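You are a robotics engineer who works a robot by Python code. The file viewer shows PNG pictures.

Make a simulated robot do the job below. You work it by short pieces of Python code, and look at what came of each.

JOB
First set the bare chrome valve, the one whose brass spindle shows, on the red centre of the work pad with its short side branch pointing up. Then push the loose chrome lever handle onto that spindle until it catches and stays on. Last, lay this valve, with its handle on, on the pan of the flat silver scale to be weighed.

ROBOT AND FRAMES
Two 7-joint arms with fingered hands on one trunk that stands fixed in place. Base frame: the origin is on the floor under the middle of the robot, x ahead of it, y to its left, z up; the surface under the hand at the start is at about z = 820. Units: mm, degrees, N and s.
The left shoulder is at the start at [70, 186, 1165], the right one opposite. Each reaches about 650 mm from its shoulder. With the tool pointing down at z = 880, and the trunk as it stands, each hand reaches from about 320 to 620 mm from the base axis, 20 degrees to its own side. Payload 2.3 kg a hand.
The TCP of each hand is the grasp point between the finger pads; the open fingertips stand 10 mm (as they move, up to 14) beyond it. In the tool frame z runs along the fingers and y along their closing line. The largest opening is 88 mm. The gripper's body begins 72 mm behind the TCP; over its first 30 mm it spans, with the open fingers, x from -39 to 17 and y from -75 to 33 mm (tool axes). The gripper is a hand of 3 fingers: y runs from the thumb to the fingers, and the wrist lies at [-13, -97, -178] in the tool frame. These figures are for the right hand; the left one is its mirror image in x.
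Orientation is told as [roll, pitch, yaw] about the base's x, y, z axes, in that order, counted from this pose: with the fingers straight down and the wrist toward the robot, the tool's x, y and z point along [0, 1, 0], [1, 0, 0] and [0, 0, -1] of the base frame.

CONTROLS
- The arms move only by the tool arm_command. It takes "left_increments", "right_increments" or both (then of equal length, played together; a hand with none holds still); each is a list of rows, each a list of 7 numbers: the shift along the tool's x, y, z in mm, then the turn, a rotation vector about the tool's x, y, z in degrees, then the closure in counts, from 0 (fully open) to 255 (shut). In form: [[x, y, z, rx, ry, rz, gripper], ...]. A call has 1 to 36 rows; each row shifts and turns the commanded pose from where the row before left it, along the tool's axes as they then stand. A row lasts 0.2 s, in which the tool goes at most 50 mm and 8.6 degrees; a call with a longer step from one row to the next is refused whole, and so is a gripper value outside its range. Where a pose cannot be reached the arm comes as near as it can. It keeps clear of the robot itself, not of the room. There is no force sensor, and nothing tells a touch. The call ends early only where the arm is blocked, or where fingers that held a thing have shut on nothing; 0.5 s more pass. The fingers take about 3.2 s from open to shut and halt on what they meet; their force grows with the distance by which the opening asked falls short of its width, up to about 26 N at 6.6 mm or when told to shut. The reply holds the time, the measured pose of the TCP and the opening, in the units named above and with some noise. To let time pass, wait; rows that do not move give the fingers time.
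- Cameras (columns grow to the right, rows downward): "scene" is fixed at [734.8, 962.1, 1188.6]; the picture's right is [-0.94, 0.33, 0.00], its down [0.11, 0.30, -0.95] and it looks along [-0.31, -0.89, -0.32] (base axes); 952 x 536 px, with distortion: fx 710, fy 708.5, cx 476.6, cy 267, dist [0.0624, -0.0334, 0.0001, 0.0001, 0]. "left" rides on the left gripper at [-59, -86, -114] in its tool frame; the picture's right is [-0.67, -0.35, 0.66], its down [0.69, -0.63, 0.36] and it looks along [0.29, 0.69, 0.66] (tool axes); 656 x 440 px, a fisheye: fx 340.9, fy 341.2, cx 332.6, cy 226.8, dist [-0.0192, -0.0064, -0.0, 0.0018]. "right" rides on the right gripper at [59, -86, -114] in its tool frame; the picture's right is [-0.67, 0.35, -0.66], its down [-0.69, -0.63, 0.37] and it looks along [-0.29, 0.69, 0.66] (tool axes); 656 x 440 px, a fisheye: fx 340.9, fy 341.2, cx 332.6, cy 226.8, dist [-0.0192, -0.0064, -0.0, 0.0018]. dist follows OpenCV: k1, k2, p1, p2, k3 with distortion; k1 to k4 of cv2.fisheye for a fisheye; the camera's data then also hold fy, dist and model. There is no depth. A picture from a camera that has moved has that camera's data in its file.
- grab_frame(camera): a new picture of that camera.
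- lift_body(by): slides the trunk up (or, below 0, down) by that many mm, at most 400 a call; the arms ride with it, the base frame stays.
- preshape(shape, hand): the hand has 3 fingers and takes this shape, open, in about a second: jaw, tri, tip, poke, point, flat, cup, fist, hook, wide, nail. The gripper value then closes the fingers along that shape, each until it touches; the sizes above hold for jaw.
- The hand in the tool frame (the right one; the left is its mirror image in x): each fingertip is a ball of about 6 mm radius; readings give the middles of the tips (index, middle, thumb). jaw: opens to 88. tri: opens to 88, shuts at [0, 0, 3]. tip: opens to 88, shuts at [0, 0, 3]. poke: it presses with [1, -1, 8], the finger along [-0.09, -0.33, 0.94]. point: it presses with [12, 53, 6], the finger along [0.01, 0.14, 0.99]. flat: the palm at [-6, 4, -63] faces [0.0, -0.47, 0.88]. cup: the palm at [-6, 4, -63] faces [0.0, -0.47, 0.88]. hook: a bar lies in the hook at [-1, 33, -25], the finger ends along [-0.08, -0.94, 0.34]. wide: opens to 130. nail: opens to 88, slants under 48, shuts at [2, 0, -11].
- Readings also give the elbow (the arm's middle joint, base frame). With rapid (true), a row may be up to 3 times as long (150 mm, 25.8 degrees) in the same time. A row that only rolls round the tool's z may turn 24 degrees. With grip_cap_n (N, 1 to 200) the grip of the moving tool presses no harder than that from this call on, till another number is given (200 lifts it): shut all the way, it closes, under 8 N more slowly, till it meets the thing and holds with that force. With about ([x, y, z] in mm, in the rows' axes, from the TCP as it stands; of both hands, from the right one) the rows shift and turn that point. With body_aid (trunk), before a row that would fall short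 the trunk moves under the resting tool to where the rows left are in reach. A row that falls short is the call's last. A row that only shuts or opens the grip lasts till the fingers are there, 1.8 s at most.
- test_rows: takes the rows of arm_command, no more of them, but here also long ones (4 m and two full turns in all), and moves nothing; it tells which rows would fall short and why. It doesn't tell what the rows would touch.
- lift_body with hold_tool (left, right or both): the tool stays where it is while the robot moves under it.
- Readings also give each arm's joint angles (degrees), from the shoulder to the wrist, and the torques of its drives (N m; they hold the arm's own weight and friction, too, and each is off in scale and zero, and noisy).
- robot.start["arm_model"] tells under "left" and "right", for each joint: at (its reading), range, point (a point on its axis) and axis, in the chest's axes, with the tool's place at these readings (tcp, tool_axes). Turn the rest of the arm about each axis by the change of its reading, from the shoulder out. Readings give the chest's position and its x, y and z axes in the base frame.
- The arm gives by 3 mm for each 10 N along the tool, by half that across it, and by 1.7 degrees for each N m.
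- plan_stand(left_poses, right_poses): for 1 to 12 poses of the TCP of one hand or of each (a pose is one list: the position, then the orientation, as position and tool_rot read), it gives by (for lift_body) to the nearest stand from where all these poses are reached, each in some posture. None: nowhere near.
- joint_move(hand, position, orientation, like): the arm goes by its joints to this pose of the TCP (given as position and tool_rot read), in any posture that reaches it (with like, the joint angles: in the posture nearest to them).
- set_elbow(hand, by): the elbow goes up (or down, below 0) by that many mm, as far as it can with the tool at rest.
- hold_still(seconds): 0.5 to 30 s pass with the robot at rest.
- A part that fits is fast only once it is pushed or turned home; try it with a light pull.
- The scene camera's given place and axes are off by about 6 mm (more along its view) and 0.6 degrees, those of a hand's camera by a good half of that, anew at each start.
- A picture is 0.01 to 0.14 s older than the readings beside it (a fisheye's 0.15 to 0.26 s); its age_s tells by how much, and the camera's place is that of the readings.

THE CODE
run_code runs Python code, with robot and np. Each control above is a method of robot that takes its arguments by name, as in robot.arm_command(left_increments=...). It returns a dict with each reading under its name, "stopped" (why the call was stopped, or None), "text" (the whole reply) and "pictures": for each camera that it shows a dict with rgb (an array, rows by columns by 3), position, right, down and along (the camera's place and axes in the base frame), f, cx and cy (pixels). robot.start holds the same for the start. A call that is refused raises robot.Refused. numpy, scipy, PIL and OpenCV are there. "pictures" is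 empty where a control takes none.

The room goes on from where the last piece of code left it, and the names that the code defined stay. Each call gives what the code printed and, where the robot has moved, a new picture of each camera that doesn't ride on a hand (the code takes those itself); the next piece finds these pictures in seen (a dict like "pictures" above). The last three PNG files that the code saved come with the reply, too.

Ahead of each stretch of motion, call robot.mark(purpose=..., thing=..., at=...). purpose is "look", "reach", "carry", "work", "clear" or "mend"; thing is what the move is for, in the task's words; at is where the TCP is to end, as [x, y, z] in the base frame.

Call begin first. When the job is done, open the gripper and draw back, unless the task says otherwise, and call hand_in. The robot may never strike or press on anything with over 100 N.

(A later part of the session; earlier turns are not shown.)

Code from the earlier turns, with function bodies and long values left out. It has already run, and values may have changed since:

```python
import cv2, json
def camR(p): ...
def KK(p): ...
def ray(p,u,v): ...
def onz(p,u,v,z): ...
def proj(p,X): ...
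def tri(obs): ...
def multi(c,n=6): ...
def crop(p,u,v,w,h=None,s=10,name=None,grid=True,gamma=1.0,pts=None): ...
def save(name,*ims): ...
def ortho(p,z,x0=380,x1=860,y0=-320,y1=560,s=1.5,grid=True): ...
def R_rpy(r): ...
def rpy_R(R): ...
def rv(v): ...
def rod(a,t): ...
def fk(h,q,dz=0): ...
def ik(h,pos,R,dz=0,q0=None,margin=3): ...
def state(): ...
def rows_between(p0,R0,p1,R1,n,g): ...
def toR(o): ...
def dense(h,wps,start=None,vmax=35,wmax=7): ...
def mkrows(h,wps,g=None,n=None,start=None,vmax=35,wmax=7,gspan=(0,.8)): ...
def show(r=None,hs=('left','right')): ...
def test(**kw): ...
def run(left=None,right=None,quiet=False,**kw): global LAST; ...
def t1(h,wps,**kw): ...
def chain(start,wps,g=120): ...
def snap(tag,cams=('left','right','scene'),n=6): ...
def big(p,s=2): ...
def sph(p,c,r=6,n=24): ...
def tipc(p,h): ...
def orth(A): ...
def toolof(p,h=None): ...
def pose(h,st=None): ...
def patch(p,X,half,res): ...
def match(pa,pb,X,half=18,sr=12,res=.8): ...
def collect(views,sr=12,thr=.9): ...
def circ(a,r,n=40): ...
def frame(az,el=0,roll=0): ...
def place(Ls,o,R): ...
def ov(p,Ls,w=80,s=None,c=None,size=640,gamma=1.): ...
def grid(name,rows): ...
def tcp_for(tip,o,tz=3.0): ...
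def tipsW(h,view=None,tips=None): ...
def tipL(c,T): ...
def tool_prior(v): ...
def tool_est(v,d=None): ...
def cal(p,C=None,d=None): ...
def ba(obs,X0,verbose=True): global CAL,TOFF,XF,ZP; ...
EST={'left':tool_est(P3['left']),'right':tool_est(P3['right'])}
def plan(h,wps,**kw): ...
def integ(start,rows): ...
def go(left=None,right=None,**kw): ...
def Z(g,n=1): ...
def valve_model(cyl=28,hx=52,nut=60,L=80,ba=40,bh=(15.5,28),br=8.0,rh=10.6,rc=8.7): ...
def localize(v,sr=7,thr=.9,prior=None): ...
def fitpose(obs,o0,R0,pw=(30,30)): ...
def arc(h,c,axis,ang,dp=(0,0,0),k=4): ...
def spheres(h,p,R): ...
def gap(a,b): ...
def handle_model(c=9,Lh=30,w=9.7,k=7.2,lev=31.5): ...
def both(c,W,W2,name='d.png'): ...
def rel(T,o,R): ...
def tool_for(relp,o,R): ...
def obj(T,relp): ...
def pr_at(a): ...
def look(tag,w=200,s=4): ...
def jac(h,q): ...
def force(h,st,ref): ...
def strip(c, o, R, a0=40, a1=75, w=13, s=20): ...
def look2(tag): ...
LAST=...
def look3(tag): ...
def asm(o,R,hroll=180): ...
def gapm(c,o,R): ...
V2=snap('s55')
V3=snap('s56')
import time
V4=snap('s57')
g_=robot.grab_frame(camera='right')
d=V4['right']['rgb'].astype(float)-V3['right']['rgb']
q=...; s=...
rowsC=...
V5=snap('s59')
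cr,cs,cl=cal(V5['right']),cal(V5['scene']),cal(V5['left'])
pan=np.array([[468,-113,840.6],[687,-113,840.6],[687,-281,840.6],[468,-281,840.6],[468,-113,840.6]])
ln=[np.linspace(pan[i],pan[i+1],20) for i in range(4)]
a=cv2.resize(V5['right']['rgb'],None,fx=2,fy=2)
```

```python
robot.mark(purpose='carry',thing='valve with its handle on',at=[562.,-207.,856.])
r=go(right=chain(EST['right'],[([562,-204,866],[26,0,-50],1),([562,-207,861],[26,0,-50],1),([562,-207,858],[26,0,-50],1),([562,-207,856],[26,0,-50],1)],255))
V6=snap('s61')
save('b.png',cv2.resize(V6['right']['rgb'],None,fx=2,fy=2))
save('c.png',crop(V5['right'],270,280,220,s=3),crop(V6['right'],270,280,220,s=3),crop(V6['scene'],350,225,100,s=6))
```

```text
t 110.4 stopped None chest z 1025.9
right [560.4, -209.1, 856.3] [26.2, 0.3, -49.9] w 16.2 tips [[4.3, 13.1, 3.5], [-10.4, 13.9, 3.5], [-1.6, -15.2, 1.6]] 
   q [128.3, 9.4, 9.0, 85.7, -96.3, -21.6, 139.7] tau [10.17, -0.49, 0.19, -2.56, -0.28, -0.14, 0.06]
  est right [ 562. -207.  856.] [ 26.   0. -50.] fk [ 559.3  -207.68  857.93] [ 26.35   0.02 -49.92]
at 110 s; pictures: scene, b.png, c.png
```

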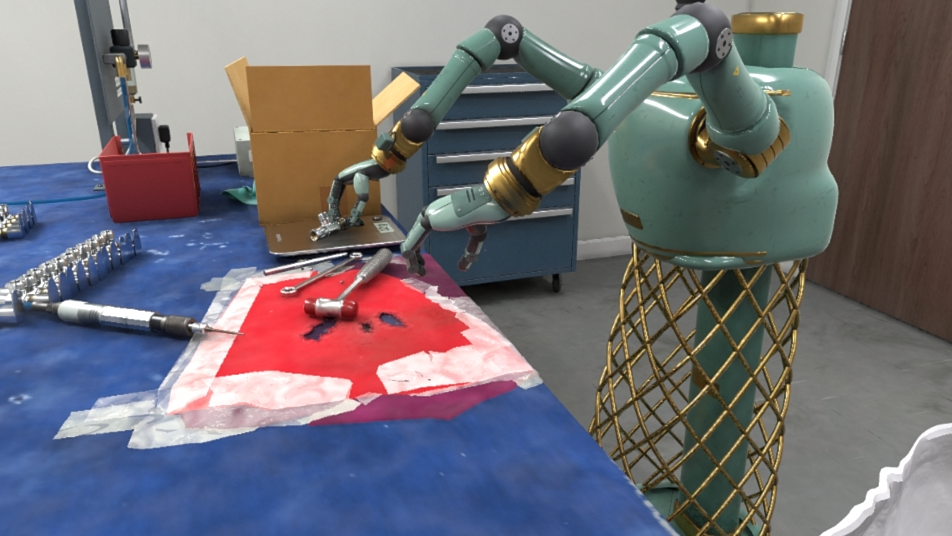

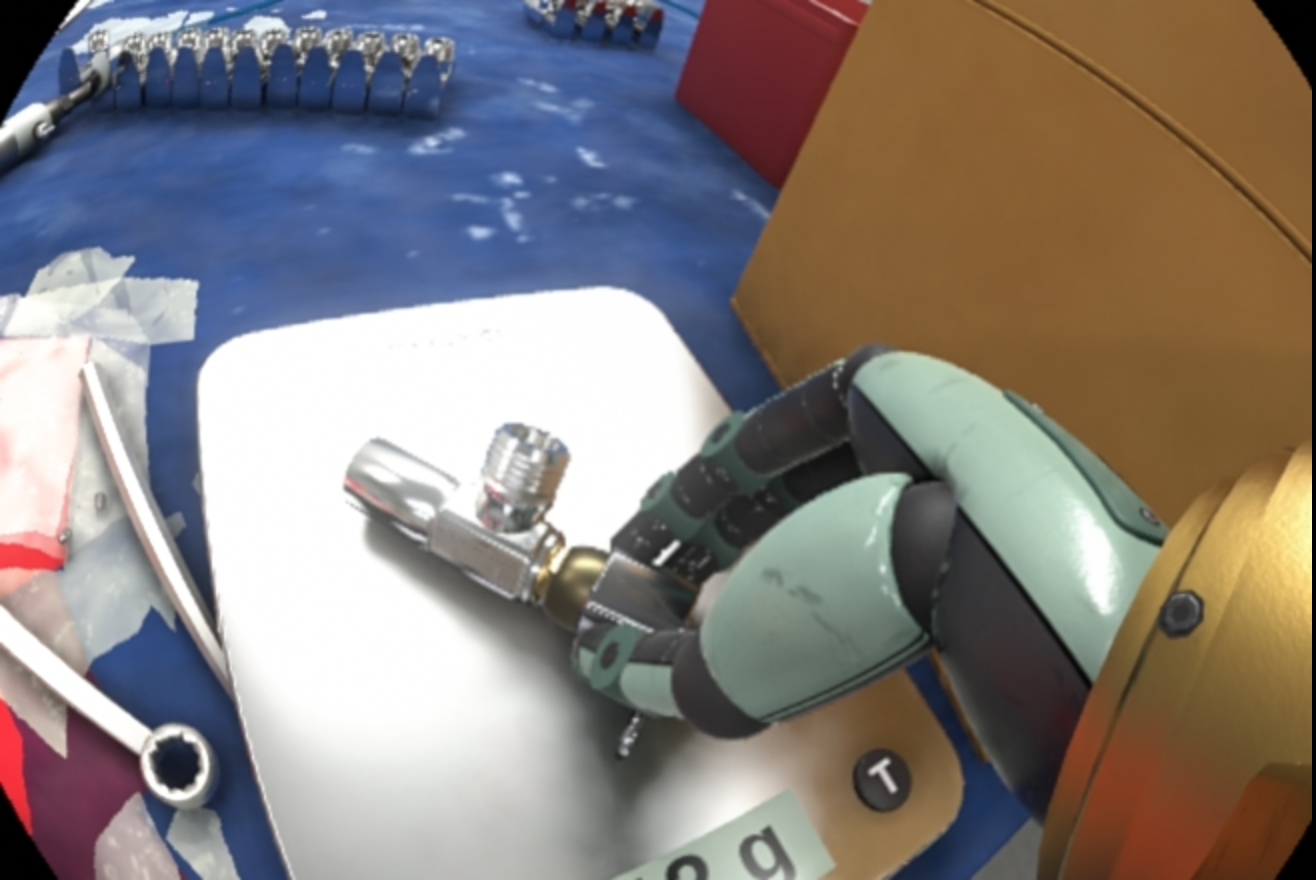

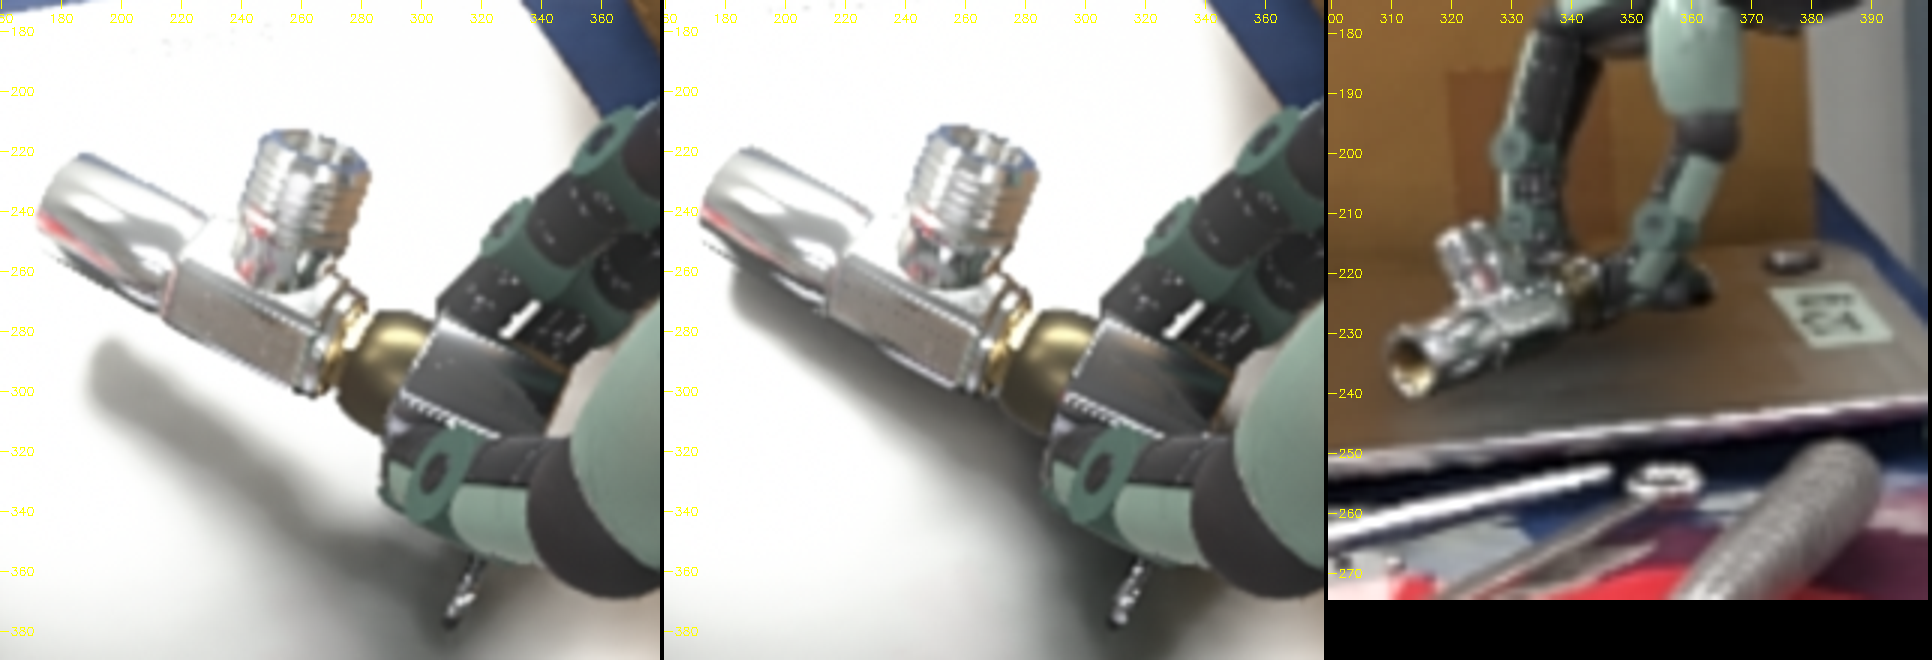

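```python
robot.mark(purpose='carry',thing='valve with its handle on',at=[562.,-207.,854.2])
r=go(right=chain(EST['right'],[([562,-207,854.2],[26,0,-50],1)],255))
robot.mark(purpose='clear',thing='valve with its handle on',at=[500.,-175.,945.])
r=go(right=Z(150,1))
V7=snap('s62')
save('c.png',crop(V7['right'],300,310,280,260,s=3),crop(V7['scene'],350,225,100,s=7))
rowsW=plan('right',[([560,-207,885],None),([500,-175,945],[20,0,-42])]);print(len(rowsW));test(right=rowsW)
s=integ(EST['right'],rowsW);q,e=ik('right',s[0],s[1],-140,LAST['right_joint angles']);print(q,e,fk('right',q,-140)[2])
```

```text
t 111.4 stopped None chest z 1025.9
right [561.4, -209.6, 852.6] [26.1, 0.1, -50.0] w 16.2 tips [[4.3, 13.1, 3.5], [-10.4, 13.9, 3.5], [0.4, -16.3, 2.1]] 
   q [127.6, 9.1, 8.9, 85.2, -97.0, -21.5, 140.7] tau [8.96, -0.44, 0.63, -2.2, -0.03, -0.09, -0.03]
  est right [ 562.  -207.   854.2] [ 26.   0. -50.] fk [ 560.61 -207.26  855.16] [ 26.42  -0.07 -50.  ]
t 112.7 stopped None chest z 1025.8
right [561.8, -209.3, 852.1] [26.1, 0.2, -49.9] w 35.7 tips [[5.0, 23.8, 2.5], [-8.9, 24.7, 3.0], [0.8, -25.0, 3.3]] 
   q [127.5, 9.1, 8.9, 85.2, -97.0, -21.5, 140.7] tau [9.73, -0.12, 0.2, -2.17, -0.17, -0.19, 0.01]
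  est right [ 562.  -207.   854.2] [ 26.   0. -50.] fk [ 560.32 -207.26  854.21] [ 26.34  -0.01 -50.  ]
6
every row is in reach
right fingertips at the last pose, as now bent (base frame): [[521.0, -188.0, 942.0], [513.0, -199.0, 937.0], [481.0, -159.0, 941.0]]
[149.26  16.71  21.1  100.37 -79.49 -37.46 111.71] 0.0003819717149980461 [[  74.07 -130.01 1023.15]
 [  74.05 -183.71 1023.07]
 [ 107.68 -203.51 1079.61]
 [ 205.69 -241.69 1202.51]
 [ 271.19 -220.29 1183.77]
 [ 379.29 -164.16 1107.71]
 [ 413.96 -175.2  1066.47]]
at 113 s; pictures: scene, c.png
```

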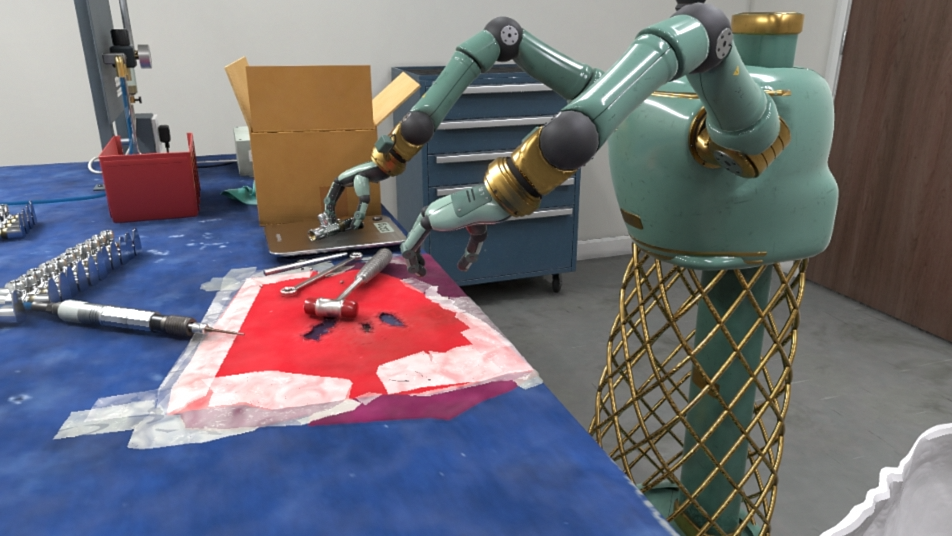

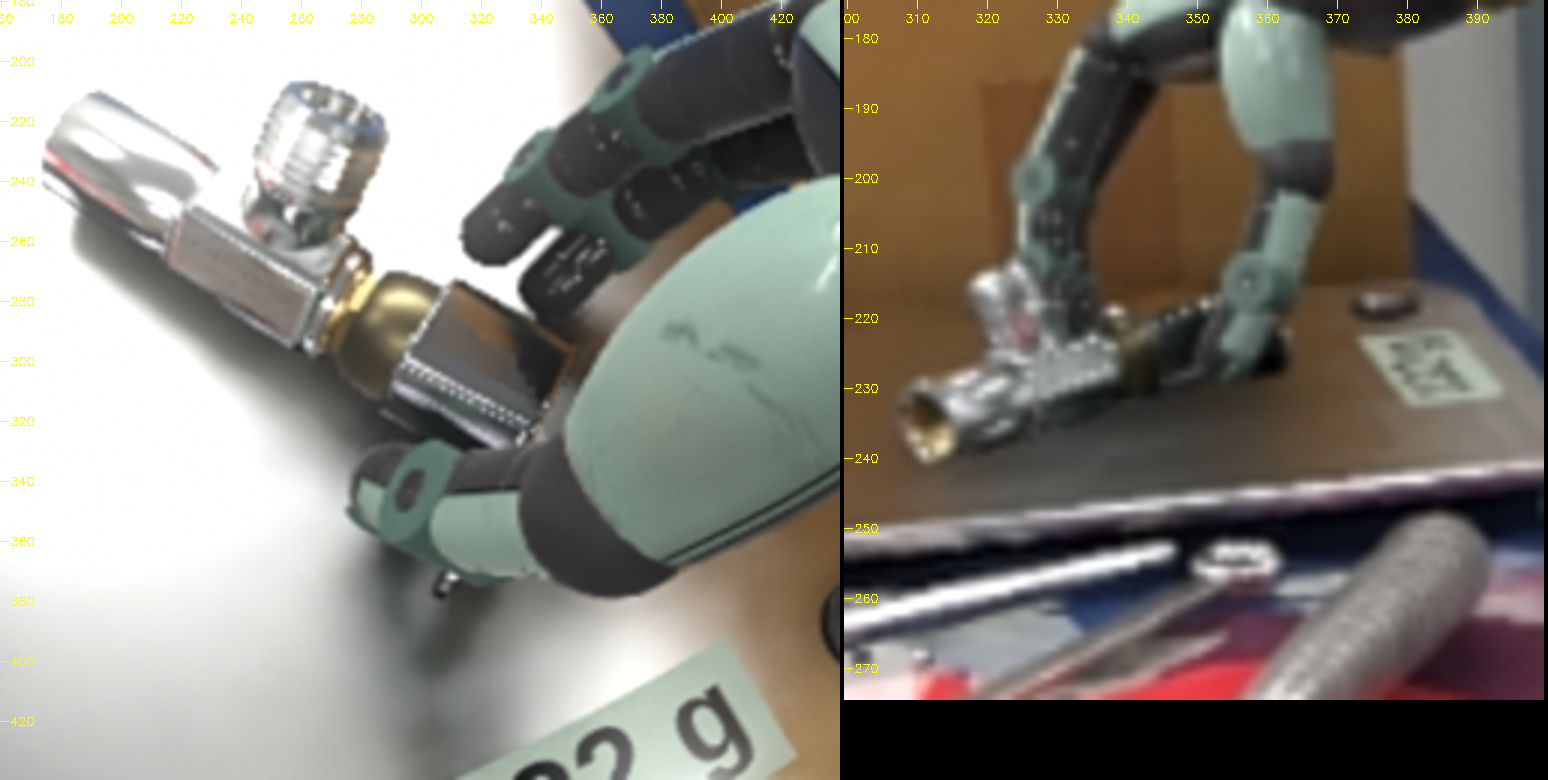

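```python
robot.mark(purpose='clear',thing='valve with its handle on',at=[490.,-175.,945.])
rowsW=plan('right',[([561,-207,885],None),([490,-175,945],[20,0,-45])],n=7,g=100,gspan=(.35,1.))
if test(right=rowsW): r=go(right=rowsW)
time.sleep(1.0)
V8=snap('s63')
save('b.png',cv2.resize(V8['left']['rgb'],None,fx=1.5,fy=1.5),cv2.resize(V8['right']['rgb'],None,fx=1.5,fy=1.5))
u,v=proj(cal(V8['right']),[585,-190,850])[0]
save('c.png',crop(V8['right'],u,v,140,s=6),crop(V8['scene'],340,230,130,s=6))
s0=robot.start['pictures']['scene']['rgb']
save('a.png',np.vstack([cv2.resize(s0[40:460,:620],None,fx=1.5,fy=1.5)]),cv2.resize(V8['scene']['rgb'][40:460,:620],None,fx=1.5,fy=1.5))
```

```text
every row is in reach
right fingertips at the last pose, as now bent (base frame): [[510.0, -189.0, 942.0], [502.0, -199.0, 937.0], [472.0, -158.0, 941.0]]
t 114.8 stopped None chest z 1024.4
right [489.7, -176.1, 944.6] [20.5, 0.1, -44.9] w 52.8 tips [[4.7, 32.0, 2.5], [-9.2, 32.7, 2.5], [0.4, -32.8, 2.7]] 
   q [153.0, 12.6, 17.2, 104.7, -78.1, -34.5, 117.6] tau [7.81, 0.18, 0.63, -1.94, -0.29, -0.01, 0.0]
  est right [ 490. -175.  945.] [ 20.   0. -45.] fk [ 488.48 -175.11  944.96] [ 20.8   -0.05 -44.96]
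at 115 s; pictures: scene, b.png, c.png, a.png
```

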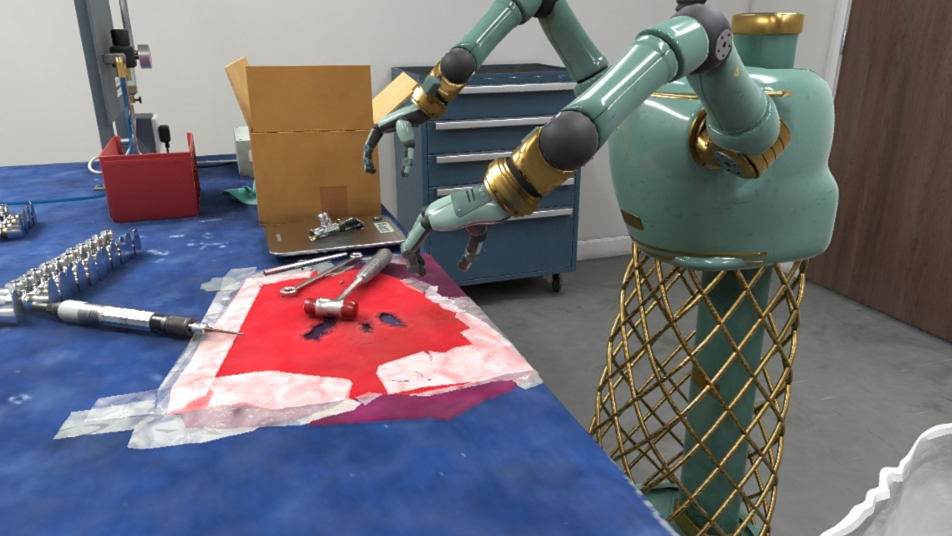

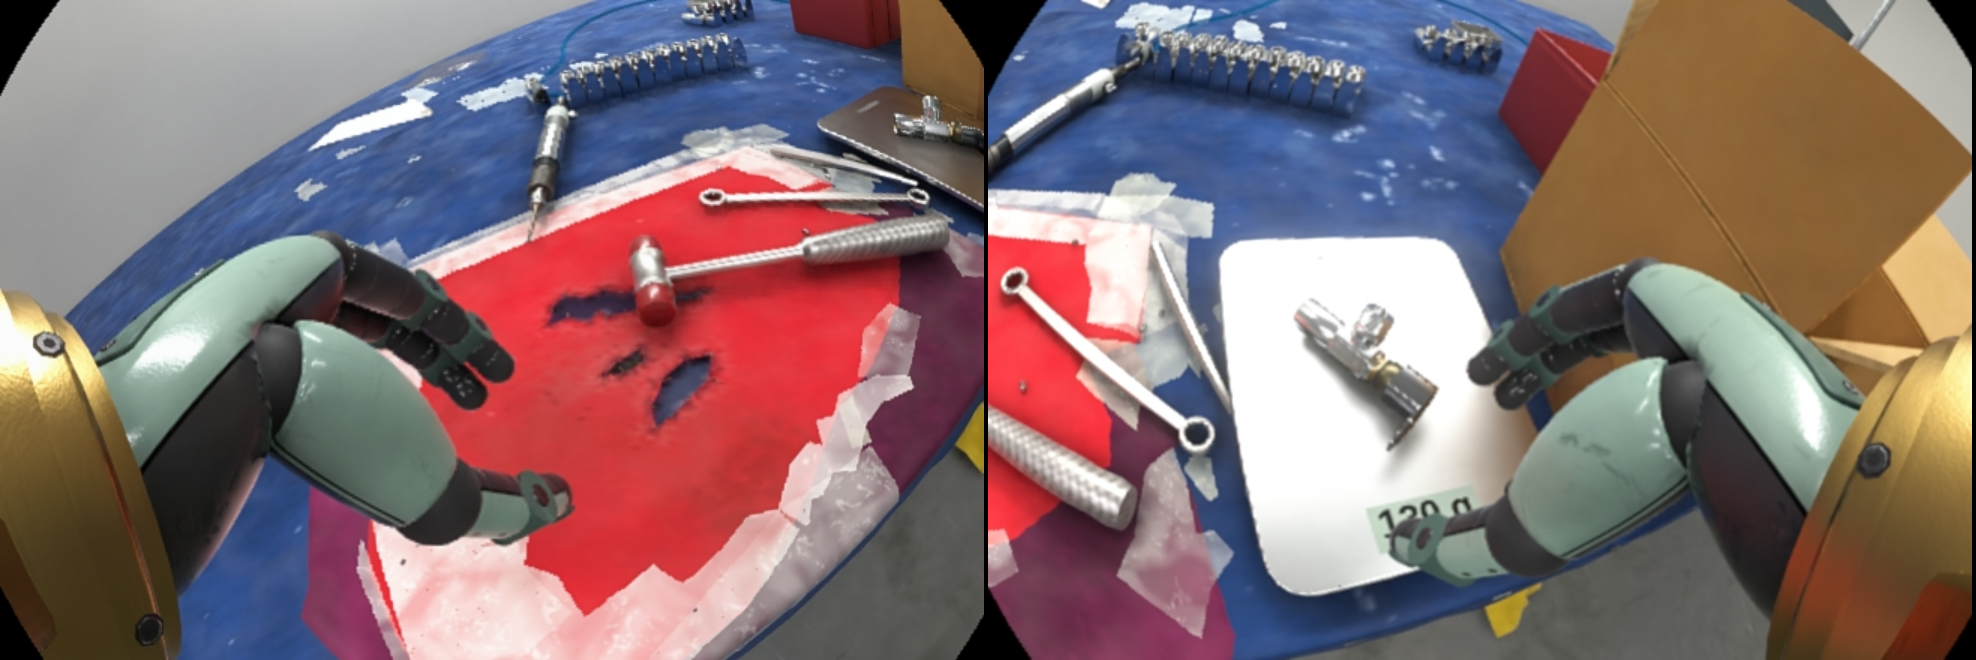

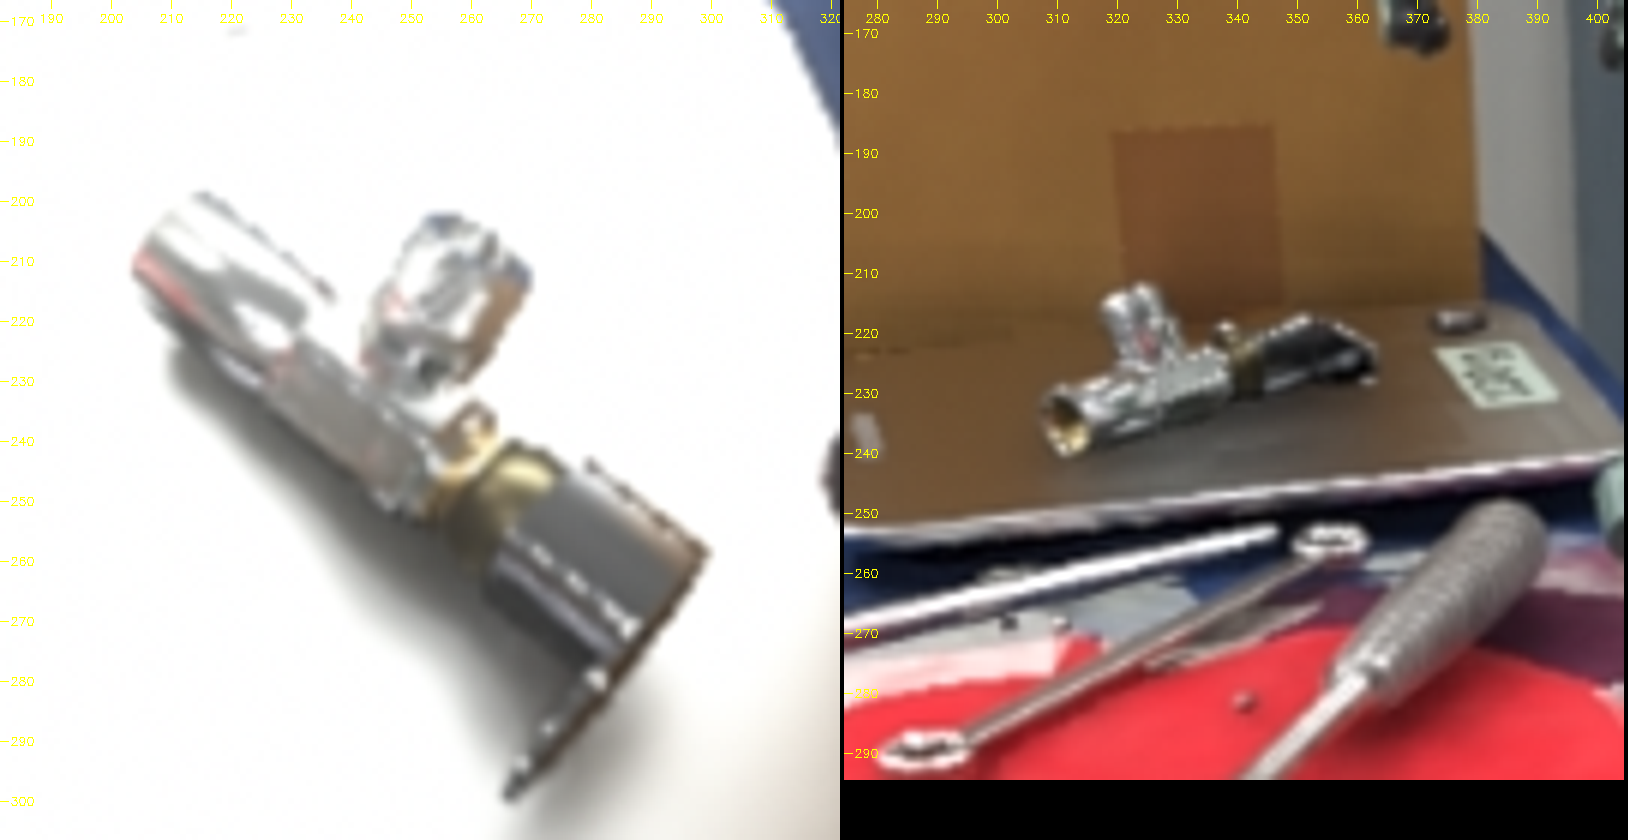

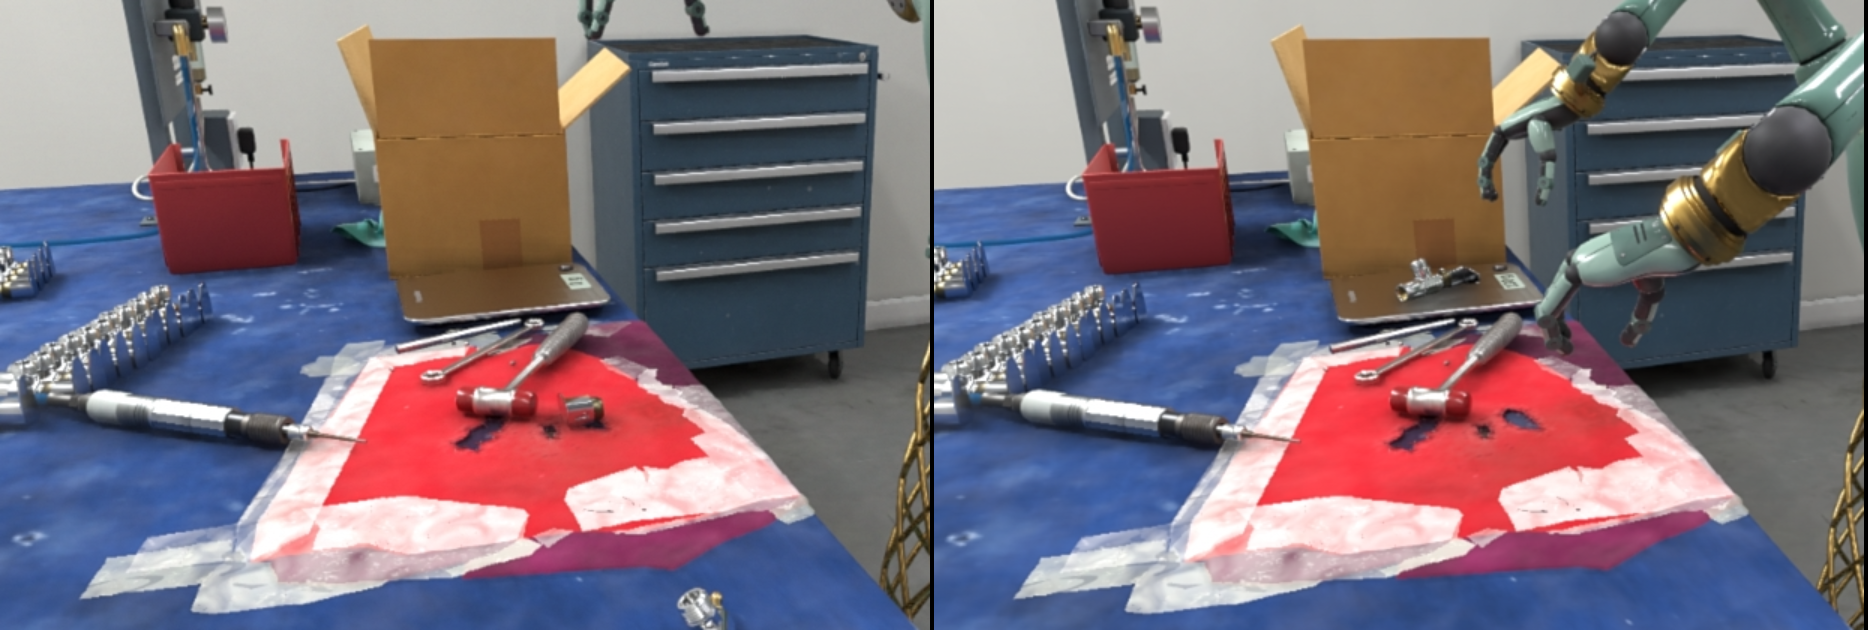

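Request:
hand_in()

```text
Handed in.
```

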